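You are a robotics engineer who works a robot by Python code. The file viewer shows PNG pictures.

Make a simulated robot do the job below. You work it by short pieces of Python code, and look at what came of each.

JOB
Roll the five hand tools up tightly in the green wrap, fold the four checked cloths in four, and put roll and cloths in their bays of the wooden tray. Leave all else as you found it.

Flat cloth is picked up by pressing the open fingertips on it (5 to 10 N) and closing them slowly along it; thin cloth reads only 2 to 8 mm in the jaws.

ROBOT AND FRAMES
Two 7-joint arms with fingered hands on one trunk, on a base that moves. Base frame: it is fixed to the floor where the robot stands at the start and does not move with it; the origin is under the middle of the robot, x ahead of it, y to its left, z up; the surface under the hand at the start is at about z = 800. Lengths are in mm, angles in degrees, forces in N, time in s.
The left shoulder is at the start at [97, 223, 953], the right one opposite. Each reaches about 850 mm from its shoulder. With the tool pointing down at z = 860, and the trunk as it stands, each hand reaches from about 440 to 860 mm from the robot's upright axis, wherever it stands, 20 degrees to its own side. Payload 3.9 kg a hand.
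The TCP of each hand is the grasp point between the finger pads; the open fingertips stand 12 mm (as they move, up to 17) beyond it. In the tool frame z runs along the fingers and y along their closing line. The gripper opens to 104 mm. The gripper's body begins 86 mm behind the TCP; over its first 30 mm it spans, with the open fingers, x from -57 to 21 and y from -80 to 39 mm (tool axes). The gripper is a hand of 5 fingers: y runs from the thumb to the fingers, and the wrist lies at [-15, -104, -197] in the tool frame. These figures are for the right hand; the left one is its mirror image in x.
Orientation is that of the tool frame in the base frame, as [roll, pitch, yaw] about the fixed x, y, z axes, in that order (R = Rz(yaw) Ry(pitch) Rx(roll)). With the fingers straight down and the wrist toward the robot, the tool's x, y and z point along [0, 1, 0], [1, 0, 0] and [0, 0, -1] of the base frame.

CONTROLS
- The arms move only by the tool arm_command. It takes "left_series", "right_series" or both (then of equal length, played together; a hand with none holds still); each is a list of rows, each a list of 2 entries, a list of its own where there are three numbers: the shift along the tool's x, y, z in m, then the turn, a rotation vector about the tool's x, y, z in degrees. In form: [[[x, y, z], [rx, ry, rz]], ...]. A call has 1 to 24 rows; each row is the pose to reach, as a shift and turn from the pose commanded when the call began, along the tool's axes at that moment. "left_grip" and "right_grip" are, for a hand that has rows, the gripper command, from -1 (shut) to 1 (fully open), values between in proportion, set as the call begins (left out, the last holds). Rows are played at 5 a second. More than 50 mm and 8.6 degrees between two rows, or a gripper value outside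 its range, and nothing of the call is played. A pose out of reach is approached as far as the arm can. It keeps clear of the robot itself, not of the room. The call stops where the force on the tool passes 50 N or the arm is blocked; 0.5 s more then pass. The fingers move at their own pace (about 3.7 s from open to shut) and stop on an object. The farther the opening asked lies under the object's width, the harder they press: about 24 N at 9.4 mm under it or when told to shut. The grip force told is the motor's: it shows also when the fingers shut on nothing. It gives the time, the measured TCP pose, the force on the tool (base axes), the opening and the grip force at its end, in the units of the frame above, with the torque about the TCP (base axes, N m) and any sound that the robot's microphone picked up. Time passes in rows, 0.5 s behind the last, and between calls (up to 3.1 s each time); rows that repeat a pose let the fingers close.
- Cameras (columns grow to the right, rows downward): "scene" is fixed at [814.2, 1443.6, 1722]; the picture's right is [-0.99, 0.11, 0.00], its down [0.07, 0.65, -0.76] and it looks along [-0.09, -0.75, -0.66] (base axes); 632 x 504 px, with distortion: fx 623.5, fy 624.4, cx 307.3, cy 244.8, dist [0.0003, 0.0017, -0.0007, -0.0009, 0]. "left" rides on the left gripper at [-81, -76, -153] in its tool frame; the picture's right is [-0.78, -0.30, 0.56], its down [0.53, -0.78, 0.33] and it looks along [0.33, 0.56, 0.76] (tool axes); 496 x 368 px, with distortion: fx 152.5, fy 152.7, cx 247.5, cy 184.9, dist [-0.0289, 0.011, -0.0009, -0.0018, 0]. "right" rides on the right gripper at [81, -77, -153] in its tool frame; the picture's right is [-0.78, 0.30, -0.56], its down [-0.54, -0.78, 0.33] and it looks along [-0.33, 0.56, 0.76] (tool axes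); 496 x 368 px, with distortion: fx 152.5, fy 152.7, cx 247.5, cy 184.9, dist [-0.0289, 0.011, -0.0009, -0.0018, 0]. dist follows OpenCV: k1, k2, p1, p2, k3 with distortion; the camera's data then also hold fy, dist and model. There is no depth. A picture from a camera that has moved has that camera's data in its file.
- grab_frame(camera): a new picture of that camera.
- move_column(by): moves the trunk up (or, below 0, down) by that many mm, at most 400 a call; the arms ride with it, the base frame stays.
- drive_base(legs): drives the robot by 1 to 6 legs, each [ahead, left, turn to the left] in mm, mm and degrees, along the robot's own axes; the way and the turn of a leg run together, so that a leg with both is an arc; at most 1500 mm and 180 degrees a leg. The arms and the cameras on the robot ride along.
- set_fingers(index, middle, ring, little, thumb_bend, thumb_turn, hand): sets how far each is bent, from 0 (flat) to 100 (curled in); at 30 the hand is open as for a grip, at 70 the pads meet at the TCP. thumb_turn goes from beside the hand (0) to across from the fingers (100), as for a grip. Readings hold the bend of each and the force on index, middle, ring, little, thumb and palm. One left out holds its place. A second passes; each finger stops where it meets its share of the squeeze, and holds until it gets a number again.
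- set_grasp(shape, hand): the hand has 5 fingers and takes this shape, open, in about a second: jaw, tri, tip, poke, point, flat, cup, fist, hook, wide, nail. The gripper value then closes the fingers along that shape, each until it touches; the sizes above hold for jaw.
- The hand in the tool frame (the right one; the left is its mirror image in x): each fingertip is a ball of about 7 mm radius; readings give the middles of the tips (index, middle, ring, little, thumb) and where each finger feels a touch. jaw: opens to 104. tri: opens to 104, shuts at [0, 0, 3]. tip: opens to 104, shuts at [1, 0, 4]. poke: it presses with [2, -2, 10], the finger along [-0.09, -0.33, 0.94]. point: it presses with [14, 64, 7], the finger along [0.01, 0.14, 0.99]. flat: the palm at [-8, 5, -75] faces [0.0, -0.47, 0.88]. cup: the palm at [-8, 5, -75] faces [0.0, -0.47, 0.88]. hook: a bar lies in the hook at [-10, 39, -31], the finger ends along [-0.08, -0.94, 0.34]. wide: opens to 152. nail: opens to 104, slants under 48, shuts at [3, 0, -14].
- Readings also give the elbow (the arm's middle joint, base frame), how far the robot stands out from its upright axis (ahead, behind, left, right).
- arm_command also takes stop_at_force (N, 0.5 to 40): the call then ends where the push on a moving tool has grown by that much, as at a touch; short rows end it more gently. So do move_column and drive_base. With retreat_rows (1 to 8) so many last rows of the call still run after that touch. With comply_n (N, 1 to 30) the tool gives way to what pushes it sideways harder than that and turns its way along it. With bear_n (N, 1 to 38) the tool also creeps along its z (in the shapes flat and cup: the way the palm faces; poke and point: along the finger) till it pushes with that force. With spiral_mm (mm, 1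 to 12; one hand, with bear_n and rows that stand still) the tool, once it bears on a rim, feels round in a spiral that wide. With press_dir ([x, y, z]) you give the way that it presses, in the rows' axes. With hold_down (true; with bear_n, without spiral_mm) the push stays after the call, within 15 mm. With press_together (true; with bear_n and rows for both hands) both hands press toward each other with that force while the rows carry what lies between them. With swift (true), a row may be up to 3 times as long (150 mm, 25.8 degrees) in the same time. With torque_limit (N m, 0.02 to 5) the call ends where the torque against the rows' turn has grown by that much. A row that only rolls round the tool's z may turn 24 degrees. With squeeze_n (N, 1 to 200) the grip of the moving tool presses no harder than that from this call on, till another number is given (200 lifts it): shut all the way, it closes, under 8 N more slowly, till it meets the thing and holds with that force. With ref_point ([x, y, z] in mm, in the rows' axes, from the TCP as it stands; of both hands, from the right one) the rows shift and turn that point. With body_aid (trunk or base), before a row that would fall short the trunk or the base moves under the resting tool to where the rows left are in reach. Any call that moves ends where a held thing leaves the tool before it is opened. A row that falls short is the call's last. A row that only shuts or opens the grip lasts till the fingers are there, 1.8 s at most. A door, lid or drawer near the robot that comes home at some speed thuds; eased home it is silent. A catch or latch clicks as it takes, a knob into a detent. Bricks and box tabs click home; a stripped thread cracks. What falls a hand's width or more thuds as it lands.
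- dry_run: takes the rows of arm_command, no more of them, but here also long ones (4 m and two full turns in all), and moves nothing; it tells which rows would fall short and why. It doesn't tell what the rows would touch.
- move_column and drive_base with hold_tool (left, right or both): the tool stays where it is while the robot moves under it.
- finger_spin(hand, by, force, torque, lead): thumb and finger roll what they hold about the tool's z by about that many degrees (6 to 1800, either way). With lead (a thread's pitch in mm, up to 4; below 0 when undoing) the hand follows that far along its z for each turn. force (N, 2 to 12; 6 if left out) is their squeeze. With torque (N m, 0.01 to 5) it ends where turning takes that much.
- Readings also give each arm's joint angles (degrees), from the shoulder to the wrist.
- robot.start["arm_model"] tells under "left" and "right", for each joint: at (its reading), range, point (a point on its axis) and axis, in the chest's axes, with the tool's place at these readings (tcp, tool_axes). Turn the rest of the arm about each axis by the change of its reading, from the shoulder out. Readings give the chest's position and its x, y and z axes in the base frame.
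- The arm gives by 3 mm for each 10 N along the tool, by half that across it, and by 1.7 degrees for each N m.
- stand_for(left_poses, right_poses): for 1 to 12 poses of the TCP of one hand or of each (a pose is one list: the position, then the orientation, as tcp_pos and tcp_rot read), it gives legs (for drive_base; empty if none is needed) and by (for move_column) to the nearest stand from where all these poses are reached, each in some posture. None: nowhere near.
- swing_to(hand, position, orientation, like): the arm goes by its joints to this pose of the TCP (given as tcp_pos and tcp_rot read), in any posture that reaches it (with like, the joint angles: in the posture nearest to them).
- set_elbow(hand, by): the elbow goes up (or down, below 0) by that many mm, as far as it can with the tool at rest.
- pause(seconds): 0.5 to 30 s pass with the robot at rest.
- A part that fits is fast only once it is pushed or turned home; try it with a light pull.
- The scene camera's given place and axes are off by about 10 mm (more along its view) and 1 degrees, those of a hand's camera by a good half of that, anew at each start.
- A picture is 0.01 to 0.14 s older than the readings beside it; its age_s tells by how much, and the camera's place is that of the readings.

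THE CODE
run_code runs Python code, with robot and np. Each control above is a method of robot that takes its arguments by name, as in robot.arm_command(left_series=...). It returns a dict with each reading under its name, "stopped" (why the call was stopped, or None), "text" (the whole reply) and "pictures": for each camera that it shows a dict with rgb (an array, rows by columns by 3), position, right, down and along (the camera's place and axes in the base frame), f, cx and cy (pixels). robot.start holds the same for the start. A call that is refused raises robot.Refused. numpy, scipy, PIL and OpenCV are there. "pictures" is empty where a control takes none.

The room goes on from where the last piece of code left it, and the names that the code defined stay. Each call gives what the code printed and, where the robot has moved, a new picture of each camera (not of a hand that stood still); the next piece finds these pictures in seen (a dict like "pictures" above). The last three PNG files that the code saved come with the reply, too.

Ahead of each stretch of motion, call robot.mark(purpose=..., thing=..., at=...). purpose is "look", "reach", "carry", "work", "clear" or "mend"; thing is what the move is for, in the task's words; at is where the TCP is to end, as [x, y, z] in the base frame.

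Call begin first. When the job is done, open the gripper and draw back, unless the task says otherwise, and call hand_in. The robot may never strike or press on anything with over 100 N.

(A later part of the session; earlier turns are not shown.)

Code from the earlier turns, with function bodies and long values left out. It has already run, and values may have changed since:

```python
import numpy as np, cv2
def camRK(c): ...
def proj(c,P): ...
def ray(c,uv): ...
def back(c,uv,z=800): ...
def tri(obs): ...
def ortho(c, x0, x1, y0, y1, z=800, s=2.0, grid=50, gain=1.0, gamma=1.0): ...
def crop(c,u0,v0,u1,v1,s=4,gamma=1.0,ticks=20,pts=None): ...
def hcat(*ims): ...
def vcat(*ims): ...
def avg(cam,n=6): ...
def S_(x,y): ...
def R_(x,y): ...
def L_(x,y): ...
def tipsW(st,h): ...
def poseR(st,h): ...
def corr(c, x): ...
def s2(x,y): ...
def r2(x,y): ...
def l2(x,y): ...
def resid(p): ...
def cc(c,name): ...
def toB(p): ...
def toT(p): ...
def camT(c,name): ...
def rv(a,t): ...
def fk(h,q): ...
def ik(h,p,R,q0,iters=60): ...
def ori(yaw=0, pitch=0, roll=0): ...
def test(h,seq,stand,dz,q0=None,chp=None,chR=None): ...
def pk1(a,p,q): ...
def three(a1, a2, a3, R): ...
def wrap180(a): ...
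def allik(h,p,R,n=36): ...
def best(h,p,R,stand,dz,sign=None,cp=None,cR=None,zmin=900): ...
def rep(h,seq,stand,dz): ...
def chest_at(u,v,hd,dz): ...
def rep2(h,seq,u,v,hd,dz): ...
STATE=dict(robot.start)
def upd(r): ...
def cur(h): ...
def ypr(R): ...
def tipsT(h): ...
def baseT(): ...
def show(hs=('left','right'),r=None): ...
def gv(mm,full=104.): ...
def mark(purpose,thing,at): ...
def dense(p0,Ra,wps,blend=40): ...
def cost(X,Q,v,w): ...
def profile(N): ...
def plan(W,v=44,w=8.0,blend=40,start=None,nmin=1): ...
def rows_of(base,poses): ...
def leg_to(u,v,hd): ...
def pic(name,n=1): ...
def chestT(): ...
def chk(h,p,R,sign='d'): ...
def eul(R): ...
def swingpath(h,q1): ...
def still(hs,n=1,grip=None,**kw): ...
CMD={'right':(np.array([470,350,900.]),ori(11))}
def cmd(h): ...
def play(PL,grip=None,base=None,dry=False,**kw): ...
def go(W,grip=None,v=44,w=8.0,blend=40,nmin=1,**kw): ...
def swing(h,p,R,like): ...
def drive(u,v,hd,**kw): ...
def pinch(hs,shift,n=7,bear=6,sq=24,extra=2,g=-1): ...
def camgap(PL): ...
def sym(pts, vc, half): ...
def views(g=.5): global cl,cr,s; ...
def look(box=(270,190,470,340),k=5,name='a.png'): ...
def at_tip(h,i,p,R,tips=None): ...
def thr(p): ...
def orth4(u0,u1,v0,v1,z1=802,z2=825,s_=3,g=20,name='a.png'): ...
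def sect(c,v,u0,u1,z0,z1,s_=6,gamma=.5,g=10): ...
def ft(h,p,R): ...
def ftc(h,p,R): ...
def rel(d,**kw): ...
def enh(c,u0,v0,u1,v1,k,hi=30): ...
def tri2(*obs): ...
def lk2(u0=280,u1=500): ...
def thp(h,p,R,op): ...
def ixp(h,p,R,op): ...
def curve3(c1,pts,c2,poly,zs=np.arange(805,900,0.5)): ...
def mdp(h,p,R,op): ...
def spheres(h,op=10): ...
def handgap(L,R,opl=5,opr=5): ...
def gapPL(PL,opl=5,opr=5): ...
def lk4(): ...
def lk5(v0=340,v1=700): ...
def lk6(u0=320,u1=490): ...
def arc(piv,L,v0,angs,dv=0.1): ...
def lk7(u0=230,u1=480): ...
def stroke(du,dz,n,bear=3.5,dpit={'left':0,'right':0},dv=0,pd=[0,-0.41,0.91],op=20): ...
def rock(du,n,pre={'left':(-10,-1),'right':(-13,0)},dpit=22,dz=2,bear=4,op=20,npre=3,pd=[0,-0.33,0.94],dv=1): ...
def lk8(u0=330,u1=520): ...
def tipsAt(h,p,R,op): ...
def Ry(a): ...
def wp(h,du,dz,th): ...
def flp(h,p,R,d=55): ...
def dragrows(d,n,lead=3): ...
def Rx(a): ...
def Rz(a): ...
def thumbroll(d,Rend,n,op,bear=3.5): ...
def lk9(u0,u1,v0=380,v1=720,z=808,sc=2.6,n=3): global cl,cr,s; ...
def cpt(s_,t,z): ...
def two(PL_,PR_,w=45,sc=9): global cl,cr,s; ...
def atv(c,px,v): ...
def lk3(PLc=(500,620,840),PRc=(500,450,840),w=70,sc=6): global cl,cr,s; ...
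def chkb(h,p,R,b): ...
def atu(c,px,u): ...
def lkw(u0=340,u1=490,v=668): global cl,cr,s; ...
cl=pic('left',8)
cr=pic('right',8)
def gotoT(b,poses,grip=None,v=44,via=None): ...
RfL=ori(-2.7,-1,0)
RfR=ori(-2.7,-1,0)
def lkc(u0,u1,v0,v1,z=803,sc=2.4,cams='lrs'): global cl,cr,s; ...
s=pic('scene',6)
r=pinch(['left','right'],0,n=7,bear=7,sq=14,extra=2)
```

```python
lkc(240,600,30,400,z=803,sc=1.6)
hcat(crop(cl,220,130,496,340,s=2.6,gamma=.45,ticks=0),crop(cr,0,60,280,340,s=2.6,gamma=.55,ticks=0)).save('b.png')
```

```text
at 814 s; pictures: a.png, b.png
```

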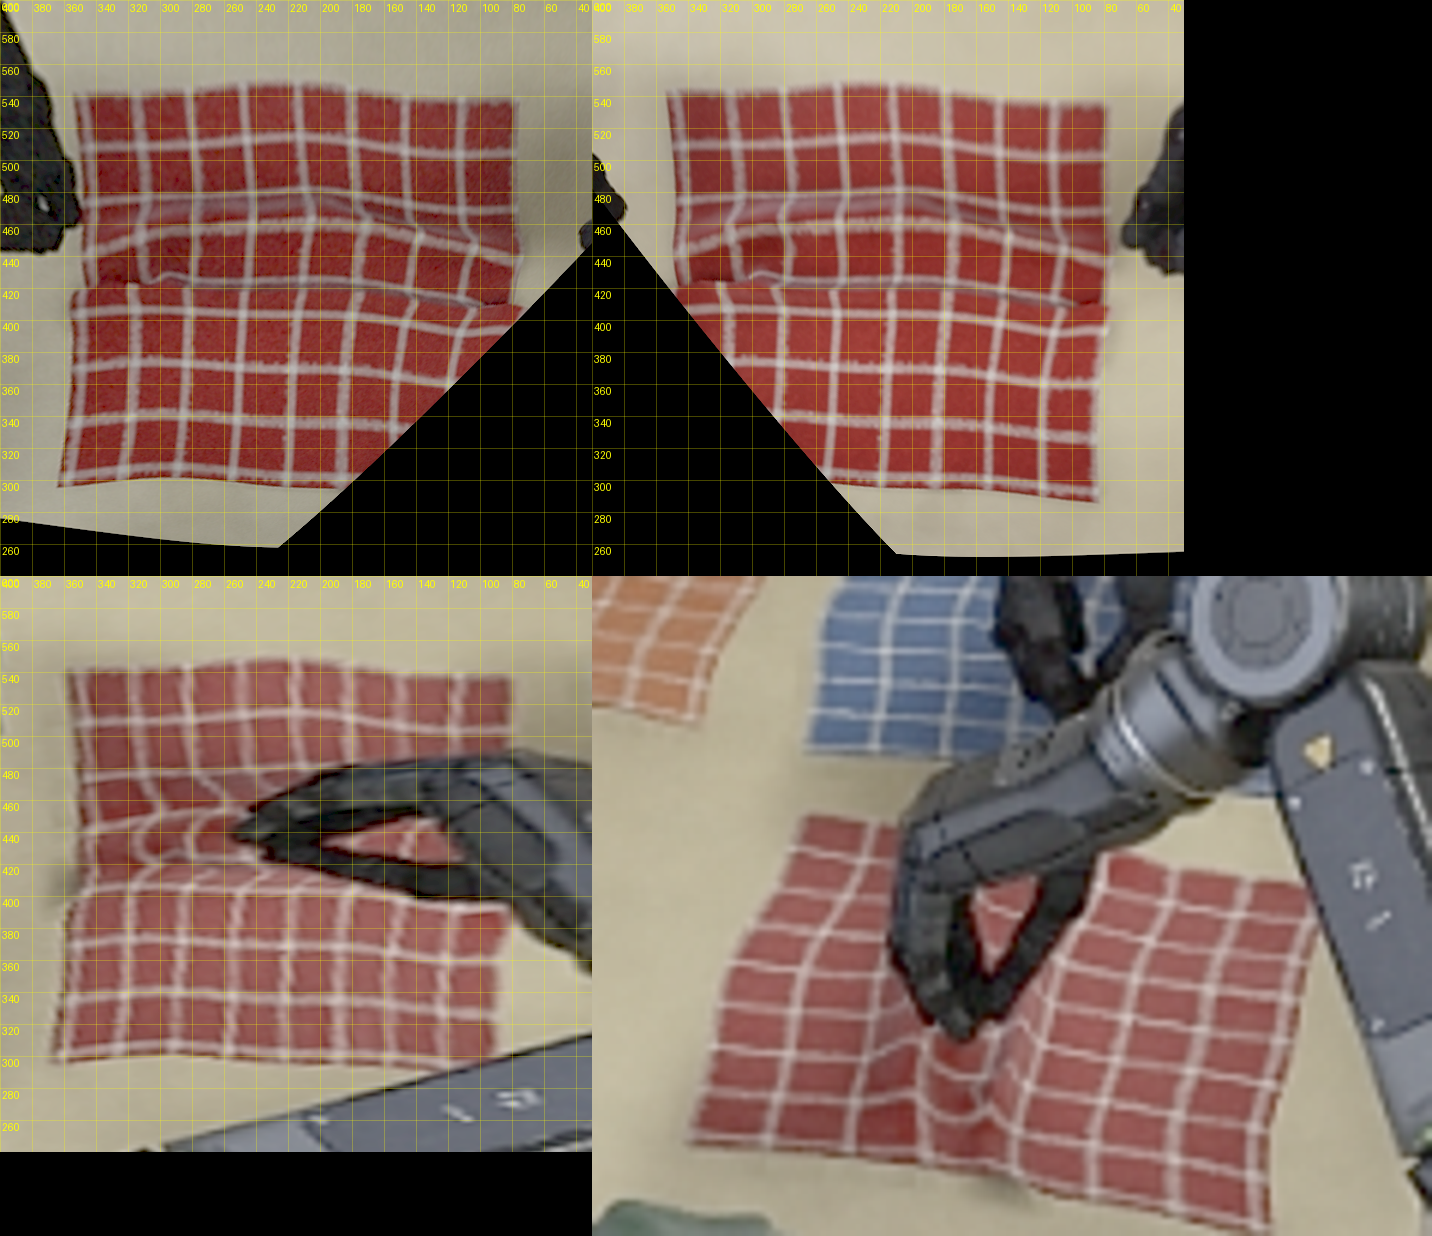

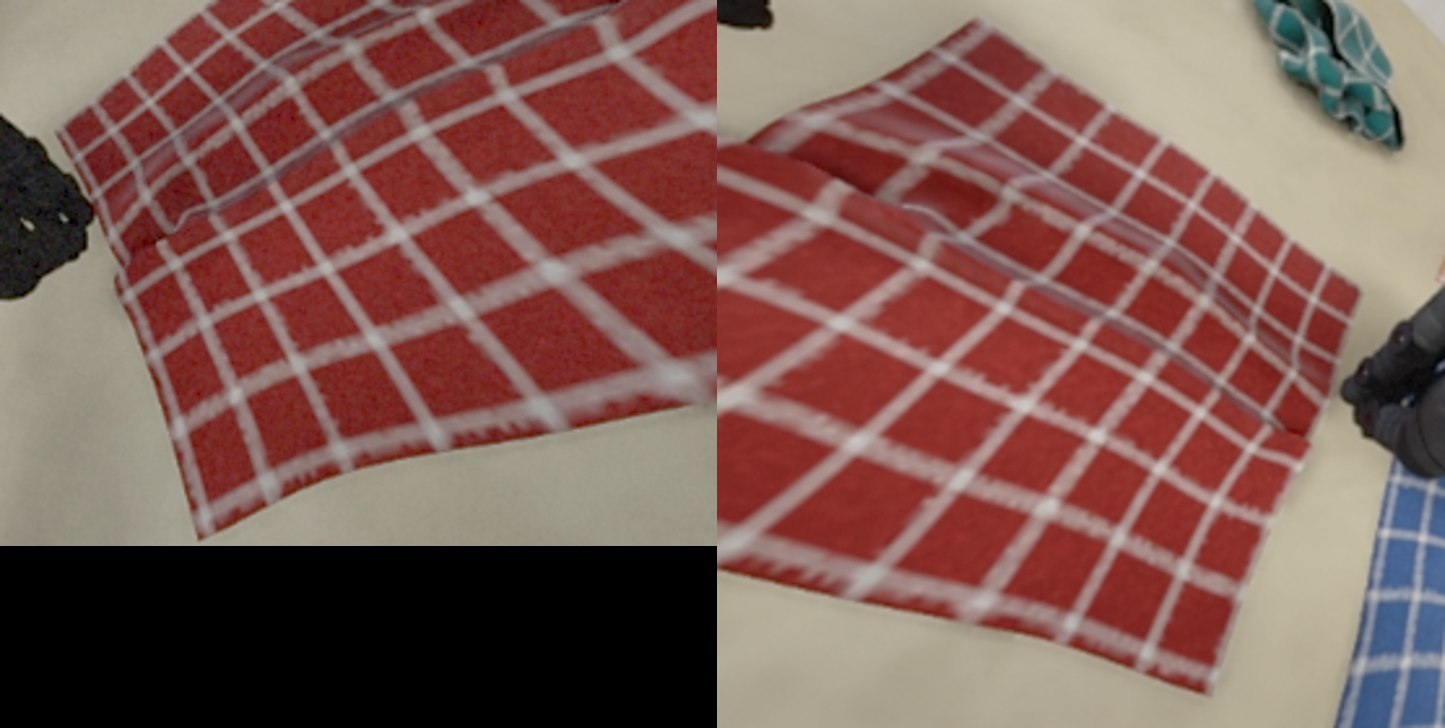

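```python
mark('mend','red checked cloth',[330,331,813])
go({'left':[(np.array([372,331,850.]),RfL),(np.array([366,331,815]),RfL)],'right':[(np.array([362,100,850.]),RfR),(np.array([356,100,814]),RfR)]},v=26,blend=25)
r=play(dragrows({'left':(-36,0),'right':(-36,0)},5,lead=3),bear_n=3.5)
CMD.clear()
go({'left':[(np.array([334,331,835.]),RfL),(np.array([365,331,860.]),RfL),(np.array([402,331,860.]),RfL)],'right':[(np.array([324,100,835.]),RfR),(np.array([355,98,860.]),RfR),(np.array([392,96,860.]),RfR)]},v=20,blend=15,grip={'left':gv(58),'right':gv(58)})
lkc(230,590,30,400,z=803,sc=1.6)
```

```text
left T [366.9 331.8 812.8] ypr [-2.7 -1.2 -0.1] F [ 1.  -0.4  4.5] gap 0.0 gf 14.5 ff [0.0, 0.1, 0.1, 0.1, 0.0, 0.0] q [ 33.  21. -38. 119.  11. -97.  41.]
right T [356.7  99.9 812.1] ypr [-2.7 -0.8 -0.4] F [ 0.9 -0.1  4.7] gap 0.0 gf 13.8 ff [0.1, 0.0, 0.0, 0.0, 0.1, 0.1] q [  89.   41. -106.  122.   37.  -76.   95.]
left T [331.4 332.5 813.1] ypr [-2.7 -1.4  0. ] F [0.7 0.  4. ] gap 0.0 gf 14.6 ff [0.1, 0.0, 0.1, 0.0, 0.0, 0.1] q [  29.   22.  -39.  126.    9. -100.   43.]
right T [321.5 100.1 813.5] ypr [-2.7 -0.6 -0.6] F [ 0.8 -0.7  4.3] gap 0.0 gf 14.1 ff [0.0, 0.0, 0.0, 0.0, 0.0, 0.0] q [  88.   42. -106.  128.   35.  -82.   99.]
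left T [402.5 330.9 858.4] ypr [-2.7 -0.6 -0.1] F [-0.  -0.2  0.2] gap 57.7 gf 0.1 ff [0.1, 0.0, 0.0, 0.0, 0.0, 0.0] q [  42.   17.  -35.  114.   15. -102.   37.]
right T [391.5  95.1 858.1] ypr [-2.6 -0.8 -0. ] F [-0.3 -0.6 -0.1] gap 57.7 gf 0.2 ff [0.1, 0.1, 0.0, 0.0, 0.0, 0.1] q [  94.   42. -101.  118.   45.  -76.   88.]
at 820 s; pictures: scene, right, left, a.png
```

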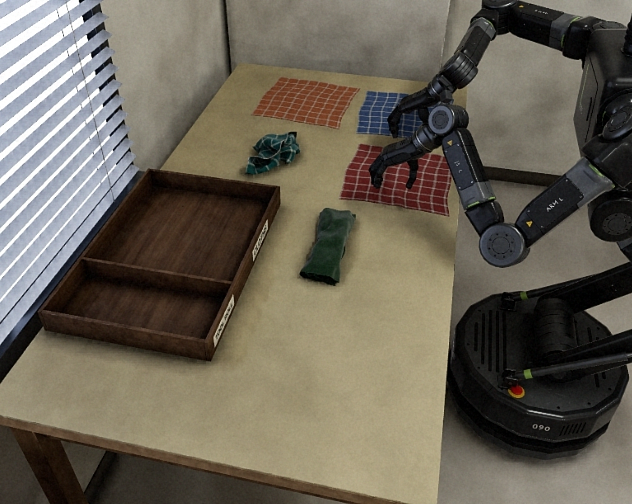

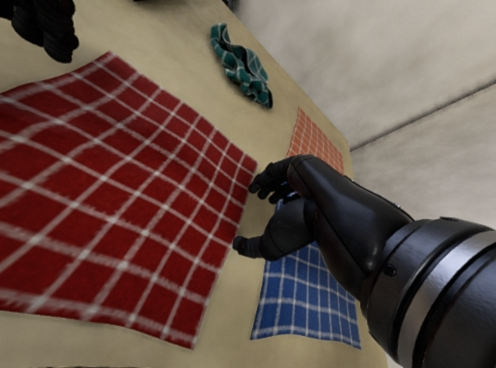

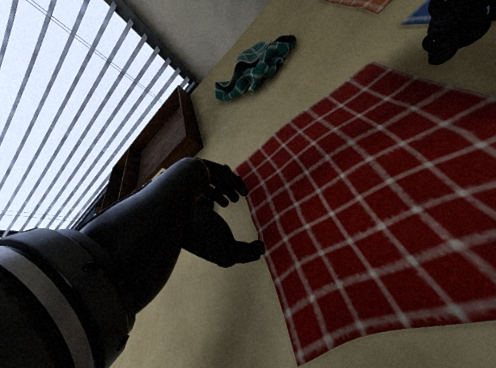

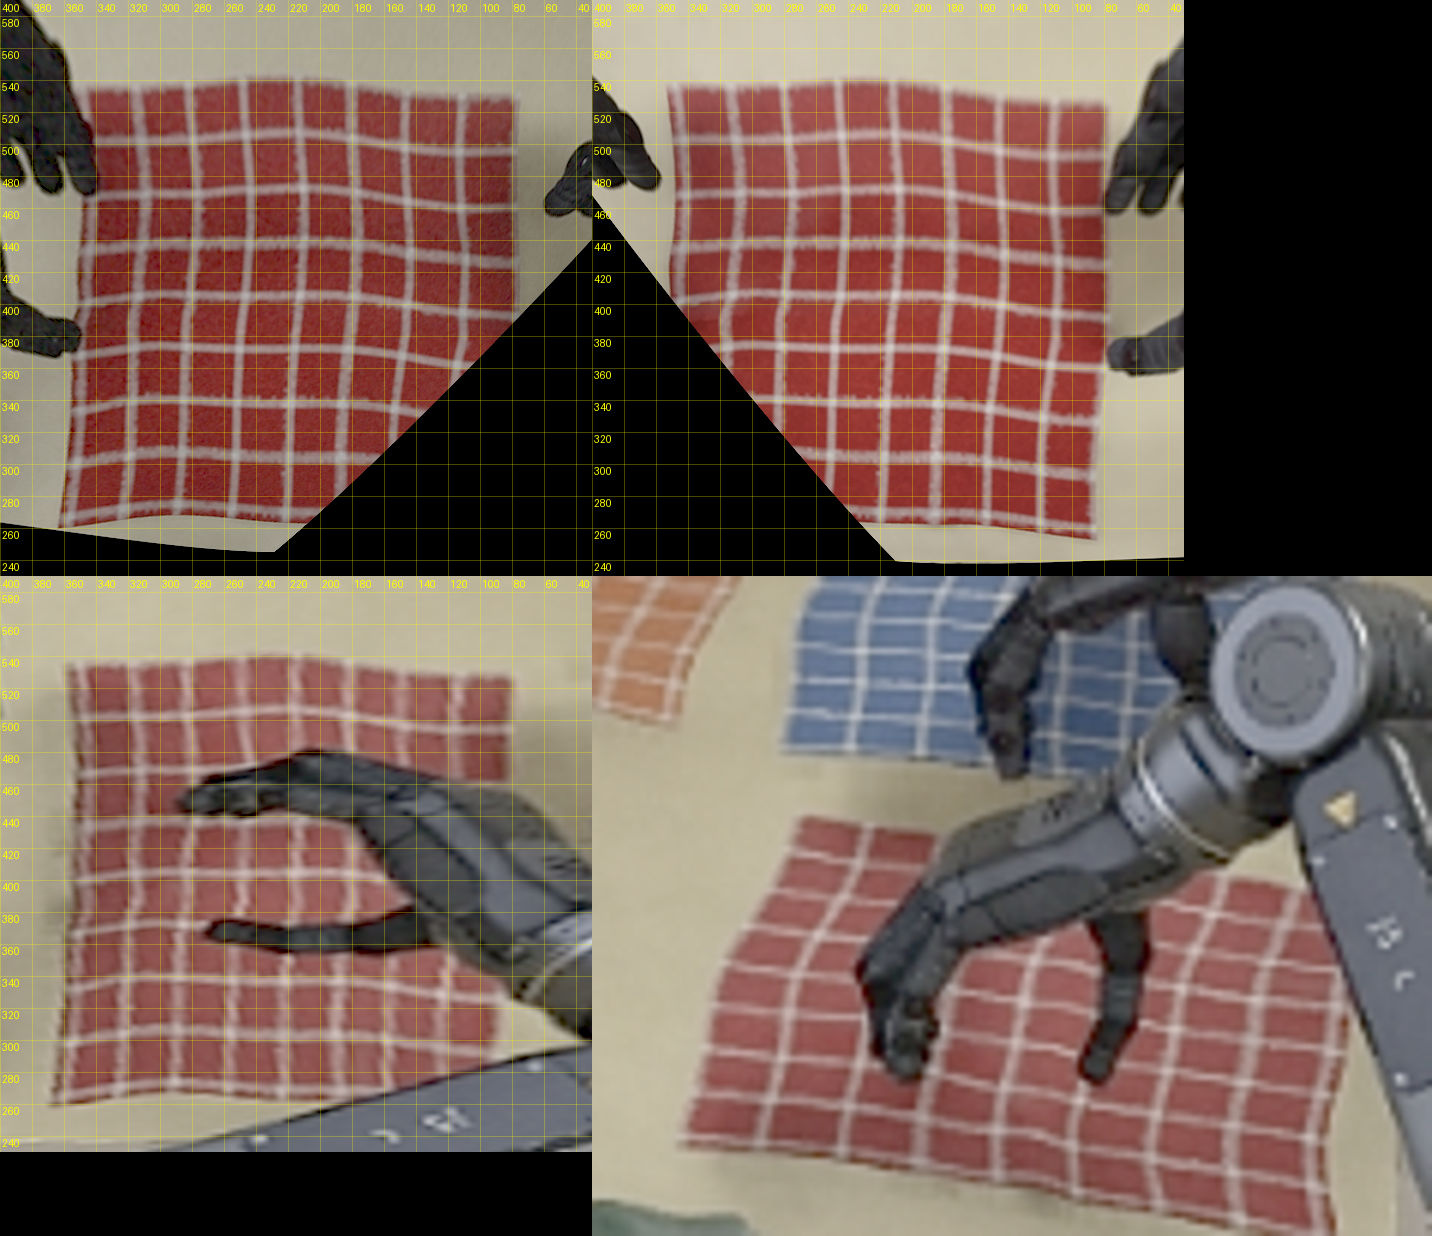

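```python
mark('reach','red checked cloth',[400.5,331,813])
go({'left':[(np.array([400.5,331,835.]),RfL),(np.array([400.5,331,813.3]),RfL)],'right':[(np.array([390.5,100,835.]),RfR),(np.array([390.5,100,813.0]),RfR)]},v=22,blend=15)
print(tipsT('left'),tipsT('right'))
mark('work','red checked cloth',[400.5,331,812])
r=still(['left','right'],2,bear_n=7); CMD.clear()
r=pinch(['left','right'],0,n=7,bear=7,sq=14,extra=0,g=gv(16))
print(tipsT('left'),tipsT('right'))
views()
two([400,331,820],[390,100,820],w=45,sc=7)
```

```text
left T [400.2 331.  813.3] ypr [-2.7 -0.7 -0.1] F [0.1 0.1 4. ] gap 57.7 gf 0.1 ff [0.0, 0.0, 0.1, 0.0, 0.0, 0.0] q [ 36.  18. -36. 112.  12. -95.  38.]
right T [389.6  99.8 812.9] ypr [-2.7 -0.8 -0. ] F [-0.2 -1.2  5.5] gap 58.1 gf 0.0 ff [0.1, 0.1, 0.1, 0.0, 0.1, 0.1] q [  89.   40. -104.  115.   39.  -73.   91.]
[[436.5 323.3 809.7]
 [437.  340.2 809.4]
 [436.8 357.6 812.5]
 [439.8 371.9 825.5]
 [363.2 332.5 809.6]] [[426.  103.7 809.1]
 [424.6  86.9 809.2]
 [424.7  70.  813.5]
 [426.3  56.5 825.4]
 [353.  101.6 809.4]]
left T [400.2 331.2 812.7] ypr [-2.7 -0.8 -0.1] F [ 0.1 -0.3  4.6] gap 56.7 gf 0.0 ff [0.2, 0.1, 0.0, 0.1, 0.0, 0.1] q [ 36.  18. -36. 112.  12. -94.  38.]
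right T [389.6  99.6 812.6] ypr [-2.7 -0.6  0.1] F [-0.3 -0.9  6.9] gap 58.4 gf 0.0 ff [0.1, 0.0, 0.1, 0.1, 0.0, 0.1] q [  89.   40. -104.  115.   39.  -73.   91.]
left T [400.8 330.8 812.3] ypr [-2.7 -1.1 -0.2] F [ 1.1 -1.   7.6] gap 11.5 gf 0.2 ff [0.0, 0.0, 0.1, 0.1, 0.3, 0.1] q [ 36.  18. -36. 112.  12. -94.  38.]
right T [391.1  99.7 811.8] ypr [-2.7 -1.1  0.1] F [1.5 0.2 8.3] gap 9.1 gf 1.3 ff [0.1, 0.0, 0.0, 0.0, 0.0, 0.0] q [  89.   40. -104.  115.   38.  -73.   91.]
[[-5.8, 7.8, 3.0], [11.1, 11.4, 2.6], [28.0, 6.9, 1.1], [42.7, 7.7, -12.3], [-1.2, -11.5, 2.7]]
[[5.0, 6.2, 2.4], [-12.0, 9.1, 2.5], [-27.9, 3.0, 0.6], [-42.9, 5.5, -11.9], [0.9, -12.3, 1.9]]
[[408.4 324.7 809.5]
 [412.7 341.4 809.9]
 [409.  358.5 811.2]
 [410.2 373.2 824.6]
 [389.3 330.2 809.4]] [[397.6 104.4 809.5]
 [399.7  87.3 809.5]
 [392.8  71.7 811.2]
 [394.4  56.6 823.7]
 [378.9 101.2 809.7]]
at 825 s; pictures: scene, right, left, b.png
```

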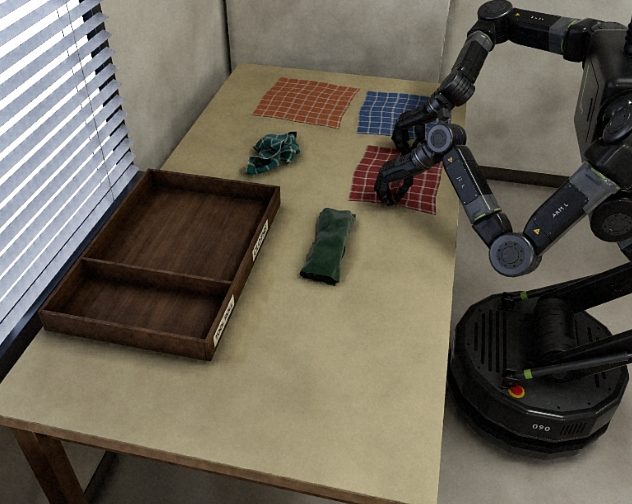

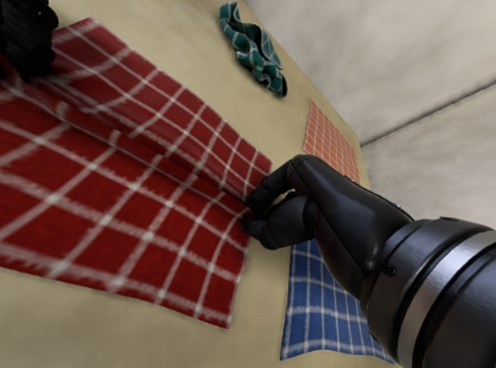

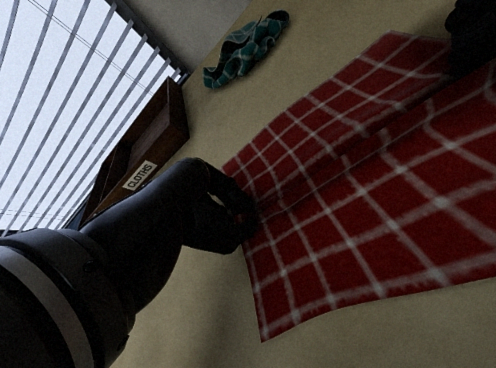

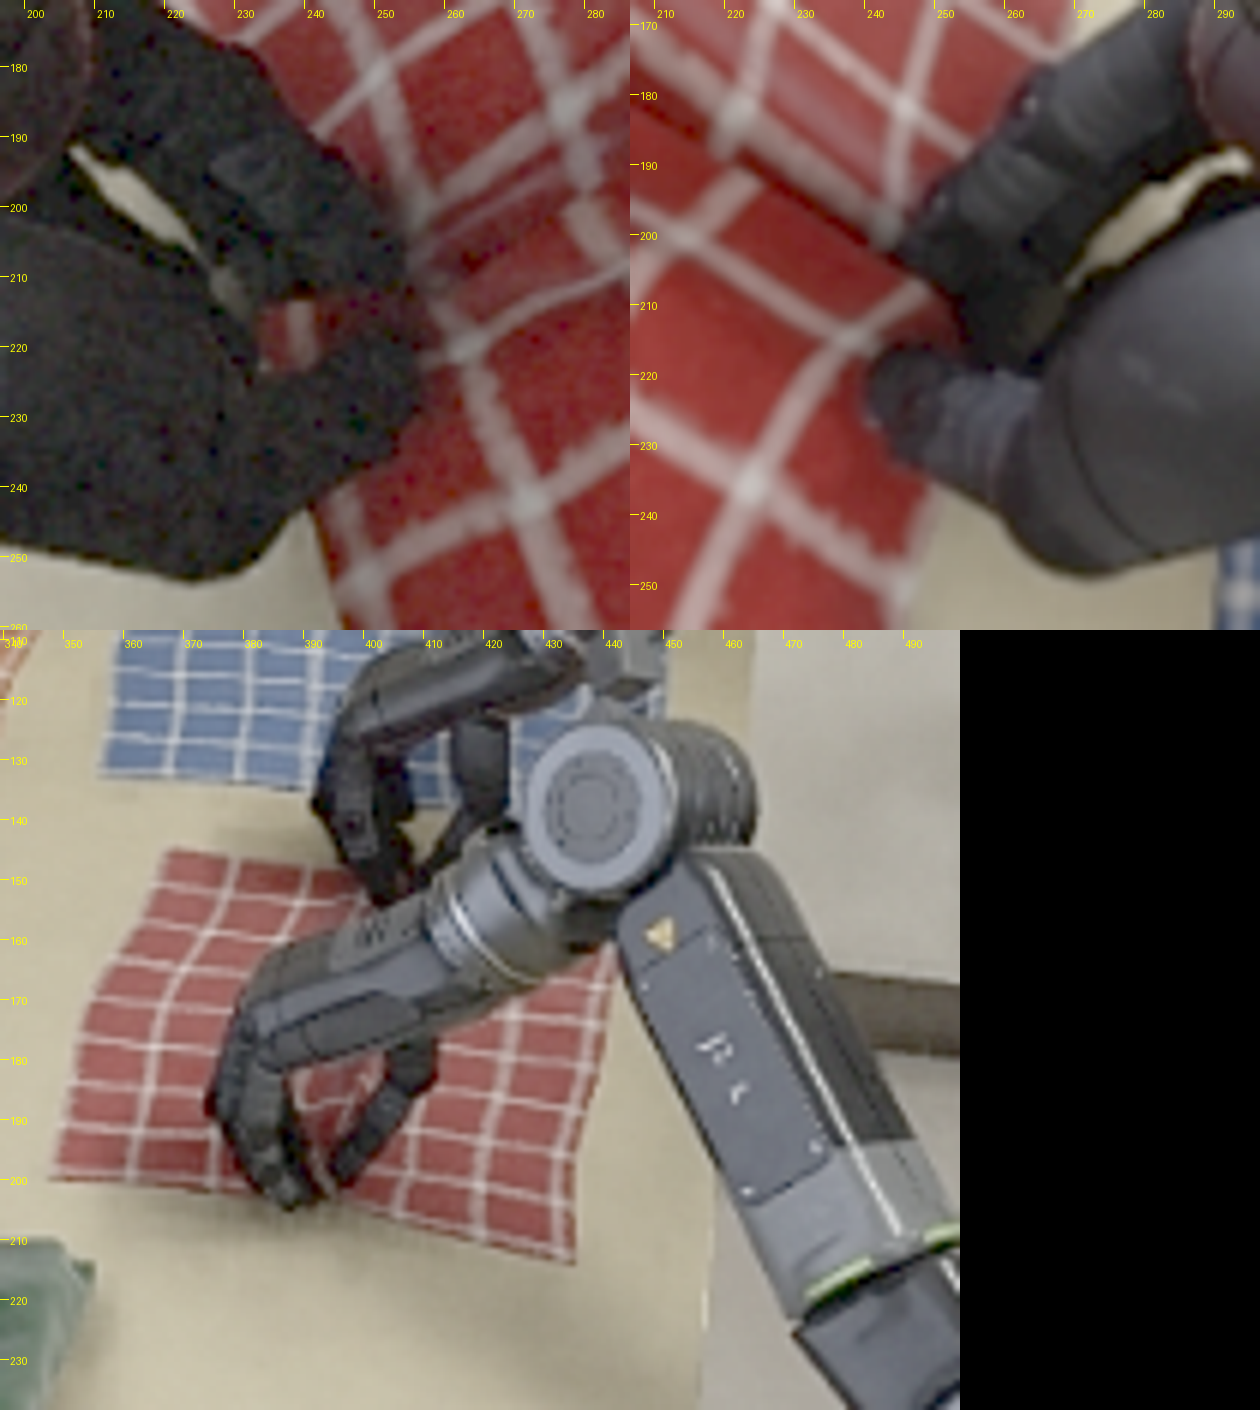

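```python
lkc(230,590,30,400,z=803,sc=1.6)
hcat(crop(cl,200,130,496,300,s=2.4,gamma=.45,ticks=0),crop(cr,0,20,300,260,s=2.4,gamma=.55,ticks=0)).save('b.png')
```

```text
at 825 s; pictures: a.png, b.png
```

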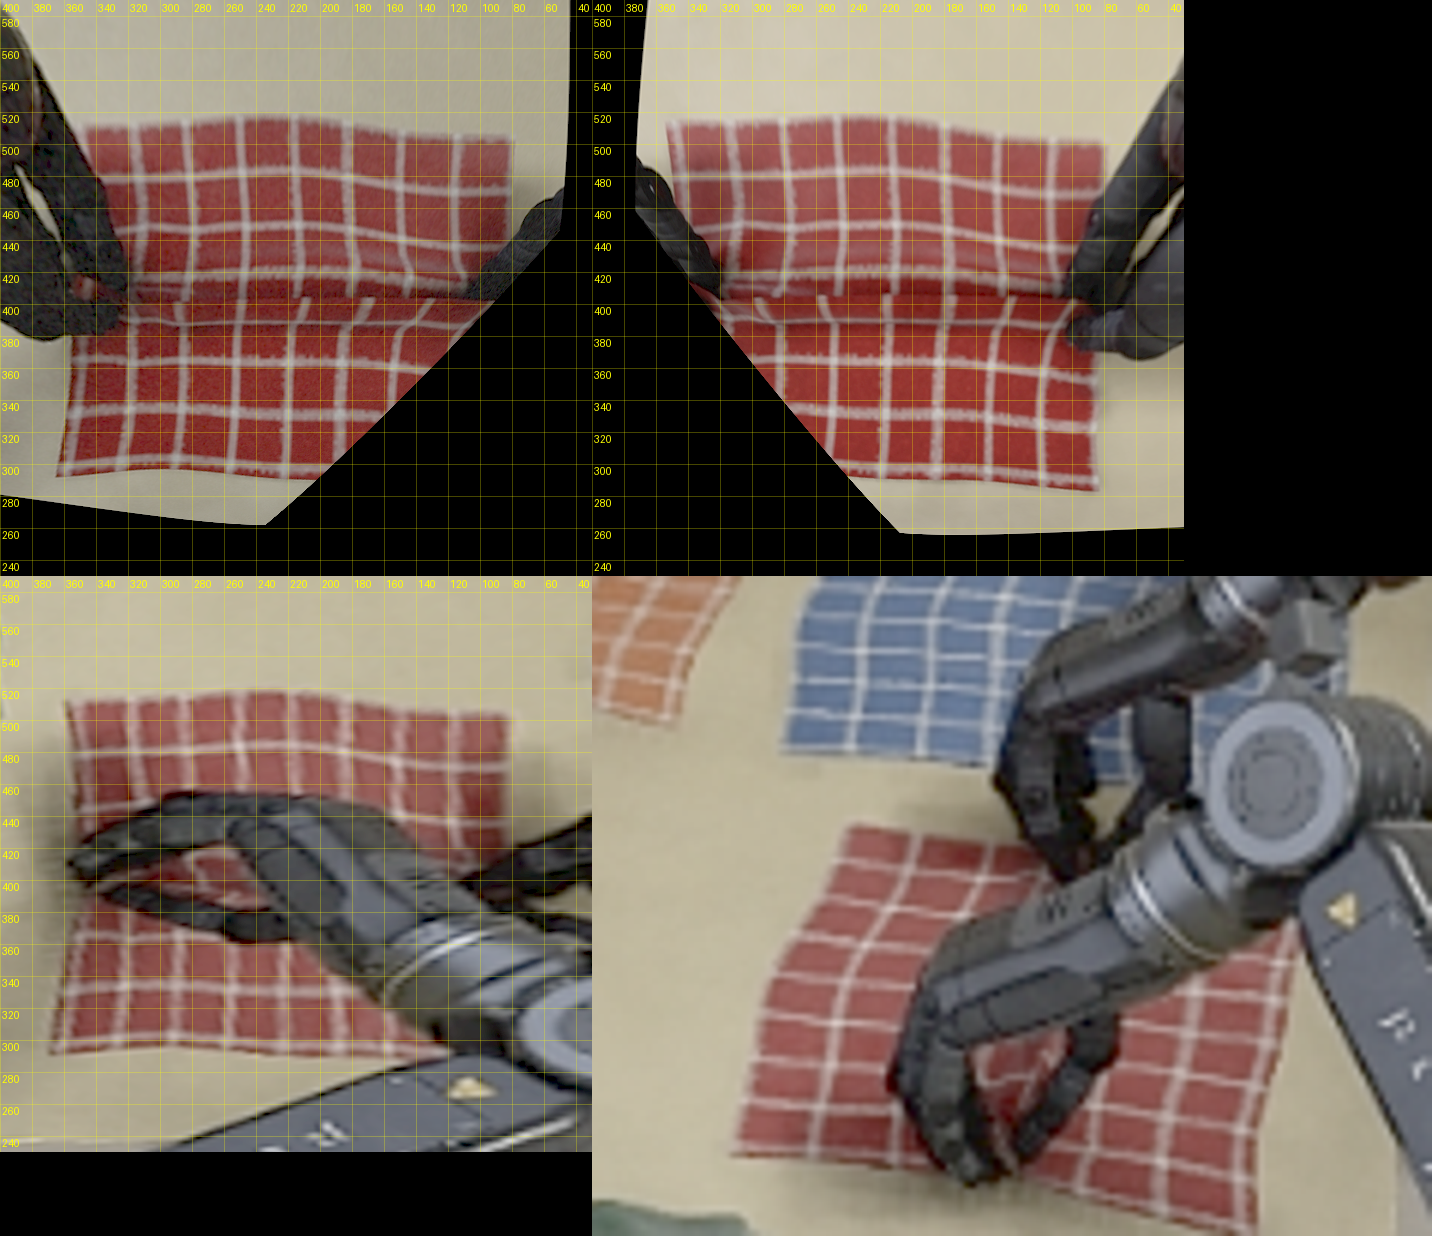

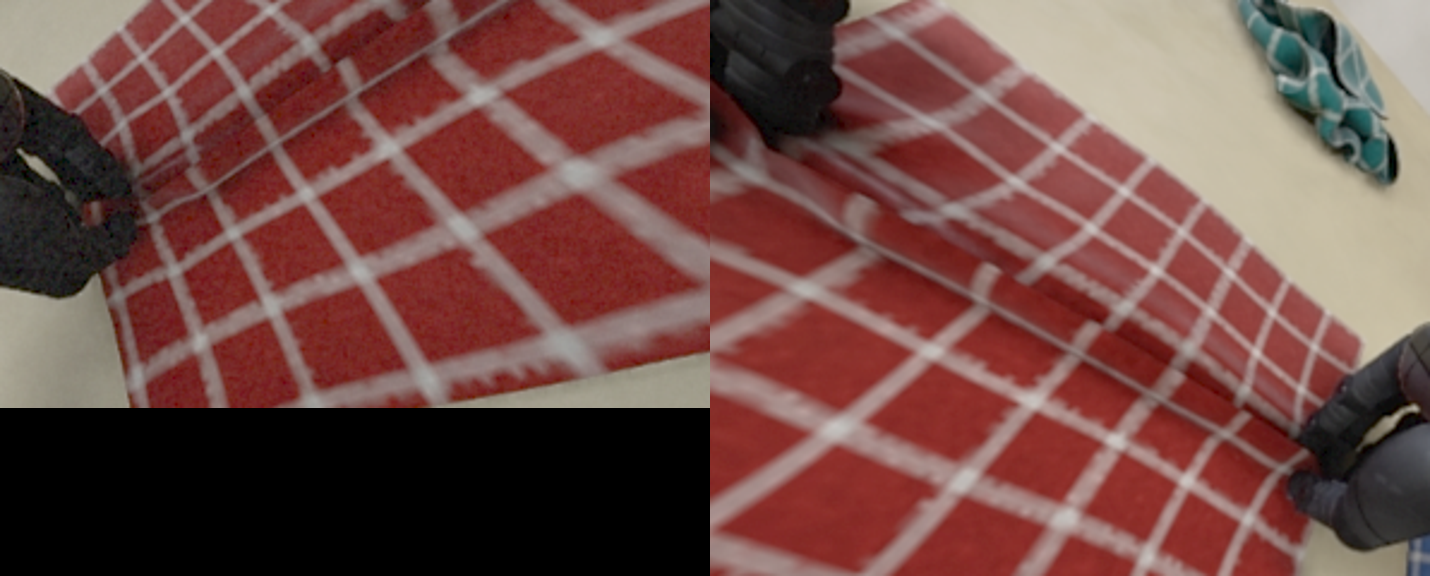

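```python
r=pinch(['left','right'],0,n=4,bear=6,sq=14,extra=0)
two([400,331,820],[390,100,820],w=45,sc=7)
lkc(230,590,30,400,z=803,sc=1.6)
```

```text
left T [400.6 330.8 813. ] ypr [-2.7 -1.1 -0.3] F [-0.4 -0.9  7.3] gap 2.1 gf 14.0 ff [0.0, 0.1, 0.1, 0.1, 0.0, 0.0] q [ 36.  18. -36. 112.  12. -94.  38.]
right T [390.1 100.3 812.2] ypr [-2.6 -1.1  0.2] F [-0.1  1.4  6.3] gap 1.0 gf 14.0 ff [0.1, 0.1, 0.0, 0.0, 0.0, 0.0] q [  89.   40. -104.  115.   38.  -73.   91.]
[[-5.8, 5.8, 4.3], [11.3, 7.1, 2.6], [27.8, 2.1, 0.2], [42.1, 3.6, -12.1], [-1.0, -7.7, 2.3]]
[[5.4, 2.1, 3.9], [-10.3, 5.0, 2.7], [-27.6, -0.1, 0.2], [-43.1, 1.7, -11.9], [0.3, -10.5, 2.6]]
at 826 s; pictures: scene, right, left, b.png, a.png
```

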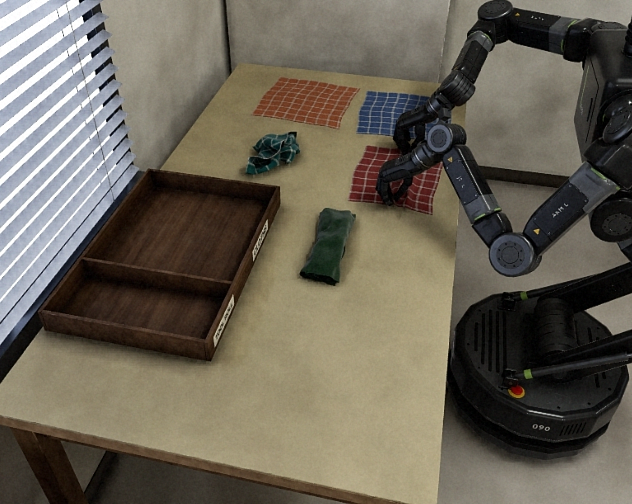

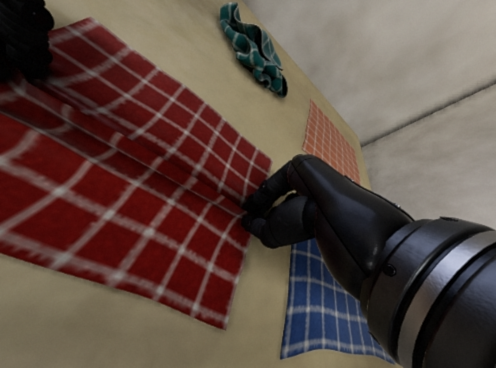

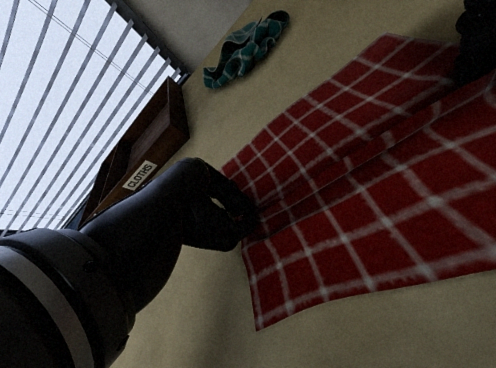

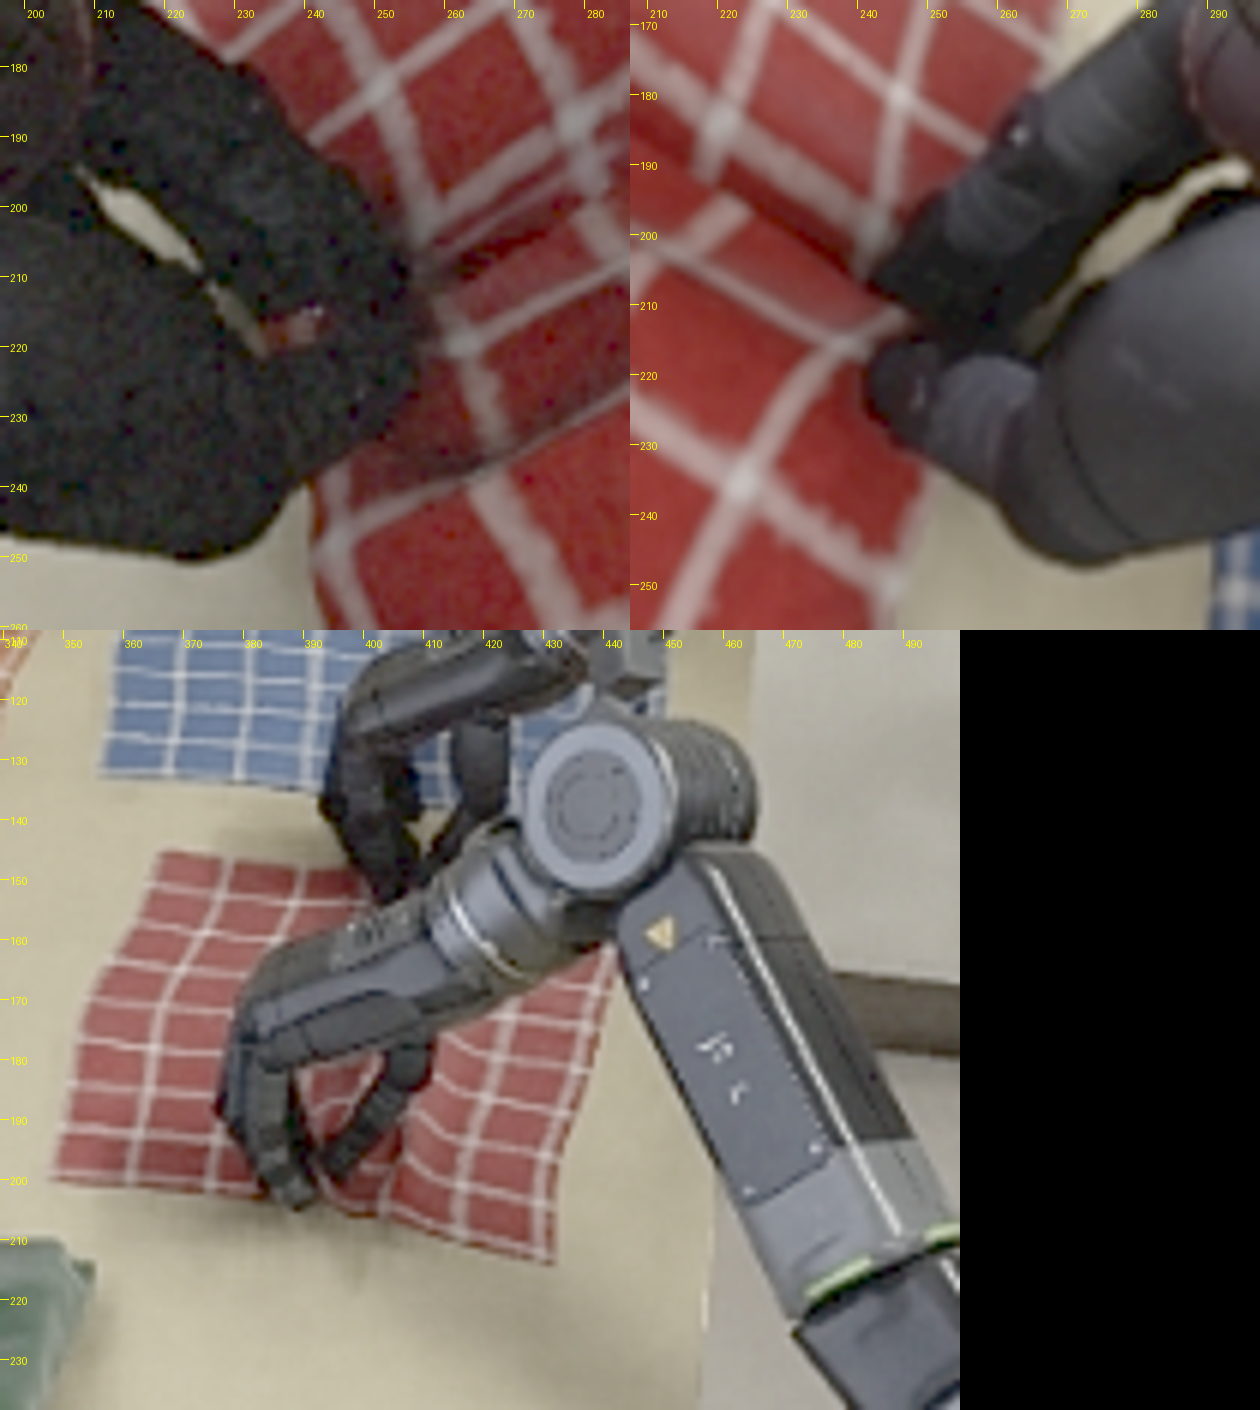

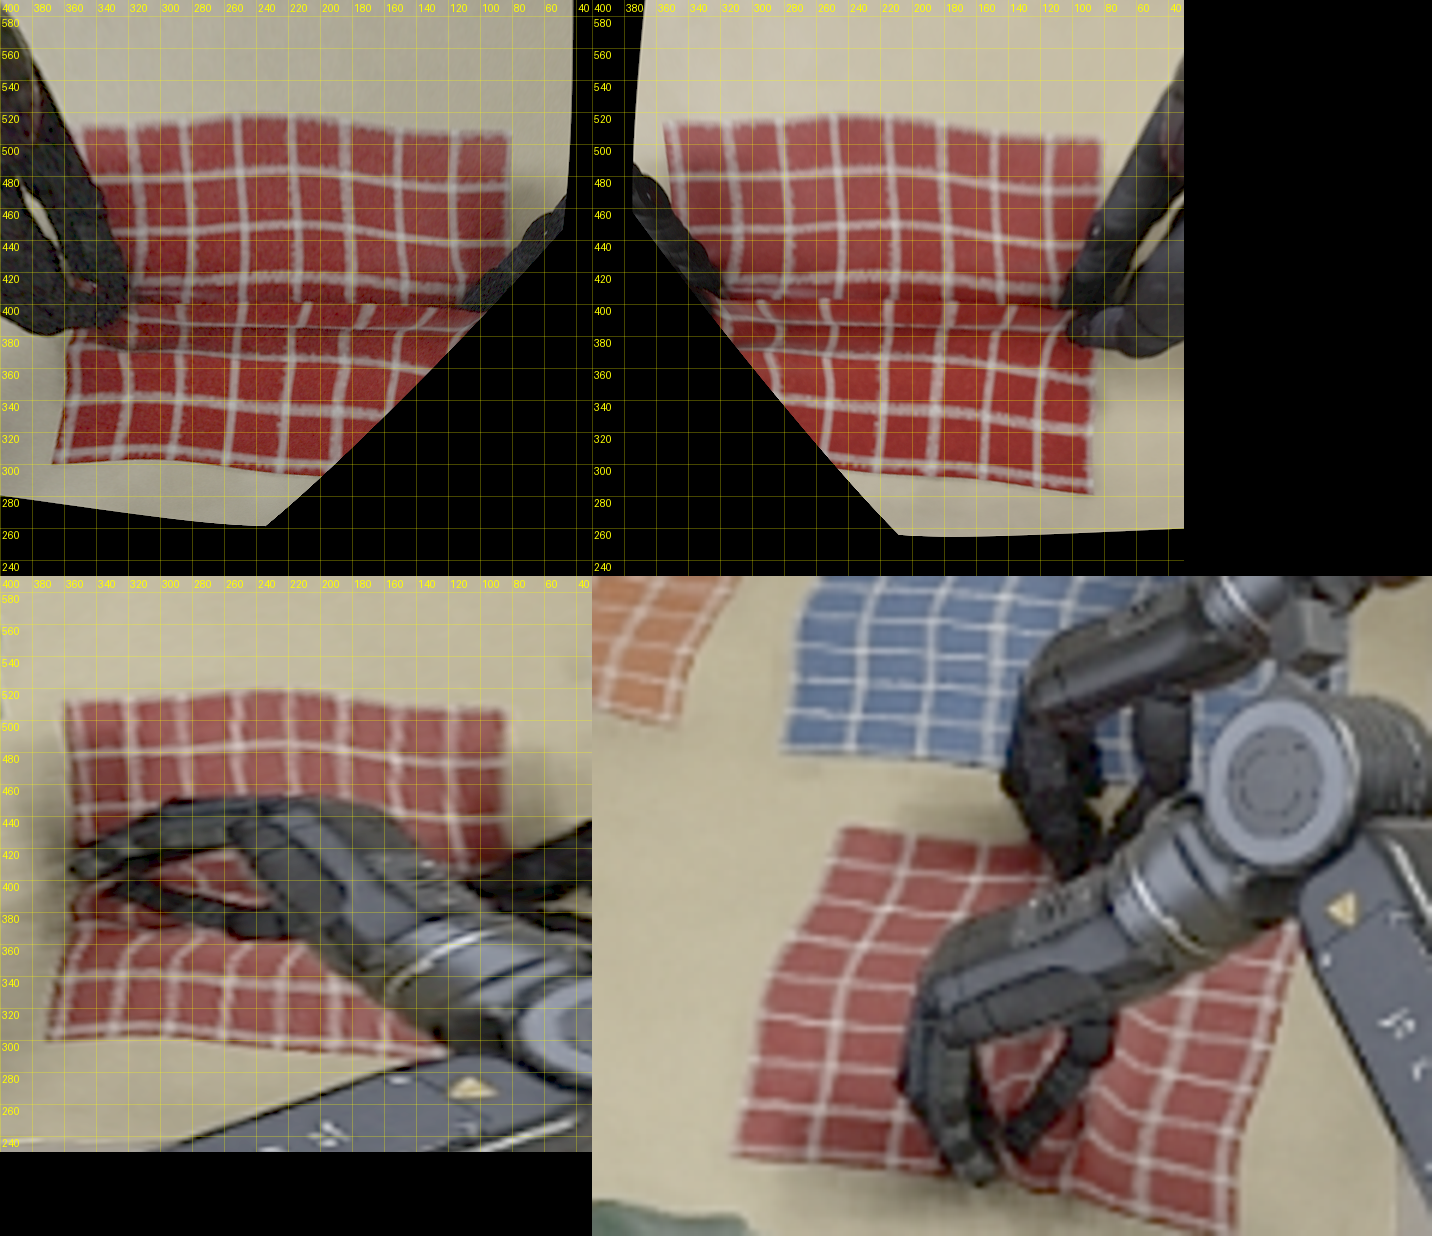

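```python
mark('work','red checked cloth',[410,331,870])
go({'left':[(np.array([401,331,840.]),RfL),(np.array([408,331,872.]),RfL)],'right':[(np.array([391,100,840.]),RfR),(np.array([400,100,872.]),RfR)]},v=12,blend=15)
print(STATE['left_fingertips'],STATE['right_fingertips'])
```

```text
left T [407.8 330.7 868.6] ypr [-2.7 -0.5  0.4] F [ 0.1 -0.5  0.1] gap 2.1 gf 13.8 ff [0.1, 0.0, 0.0, 0.1, 0.0, 0.0] q [  43.   16.  -34.  113.   15. -103.   36.]
right T [400.5  99.3 868.3] ypr [-2.7 -0.9 -0.4] F [-0.1 -0.3 -0.2] gap 0.0 gf 14.4 ff [0.0, 0.1, 0.0, 0.0, 0.2, 0.0] q [  95.   40. -101.  116.   47.  -76.   87.]
[[-7.8, 6.1, 3.8], [11.5, 6.0, 3.7], [28.5, 1.4, -0.2], [42.1, 3.1, -12.8], [-1.8, -7.8, 2.7]] [[7.2, 4.1, 3.7], [-11.1, 4.2, 2.4], [-27.6, -0.1, 0.2], [-43.1, 1.7, -11.9], [0.7, -9.1, 2.4]]
at 828 s; pictures: scene, right, left
```

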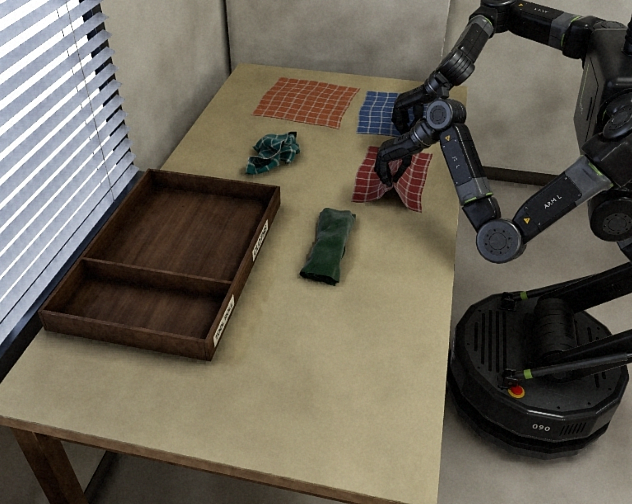

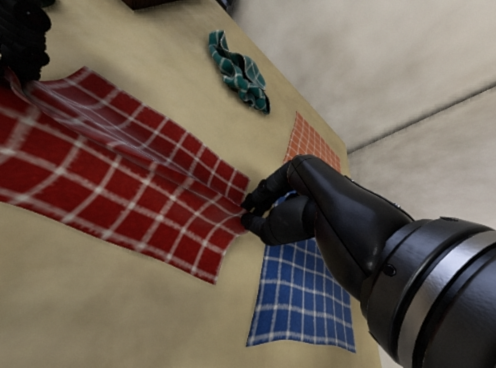

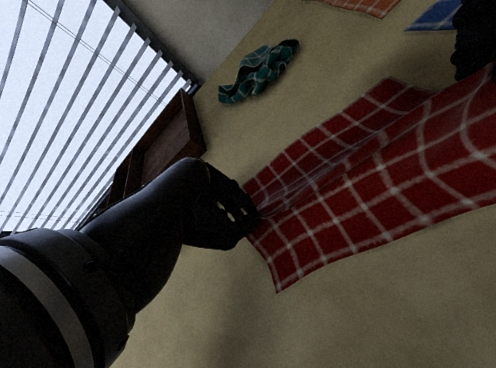

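```python
mark('work','red checked cloth',[490,331,952])
RL_=ori(-1,-5,0); RR_=ori(-1,-5,0)
go({'left':[(np.array([415,331,925.]),RfL),(np.array([440,331.5,950.]),RL_),(np.array([490,332,952.]),RL_)],'right':[(np.array([410,100,925.]),RfR),(np.array([438,100,950.]),RR_),(np.array([490,100,952.]),RR_)]},v=18,blend=25)
views()
c=proj(s,np.array([[490,216,880.]]))[0]
vcat(hcat(crop(cl,200,100,496,368,s=2.2,gamma=.45,ticks=0),crop(cr,0,40,300,308,s=2.2,gamma=.55,ticks=0)),crop(s,int(c[0])-70,int(c[1])-70,int(c[0])+70,int(c[1])+50,s=6,gamma=.5,ticks=0)).save('a.png')
```

```text
left T [490.2 331.2 947.7] ypr [-1.  -4.7  0.4] F [-0.1 -0.3  0. ] gap 2.1 gf 14.2 ff [0.0, 0.0, 0.1, 0.0, 0.1, 0.1] q [  58.   12.  -32.   98.   16. -101.   32.]
right T [489.8  99.4 948.7] ypr [-1.4 -4.7 -0.5] F [-0.3 -0.1 -0.3] gap 0.0 gf 14.0 ff [0.0, 0.0, 0.0, 0.0, 0.0, 0.0] q [102.  36. -96.  99.  56. -72.  72.]
at 831 s; pictures: scene, right, left, a.png
```

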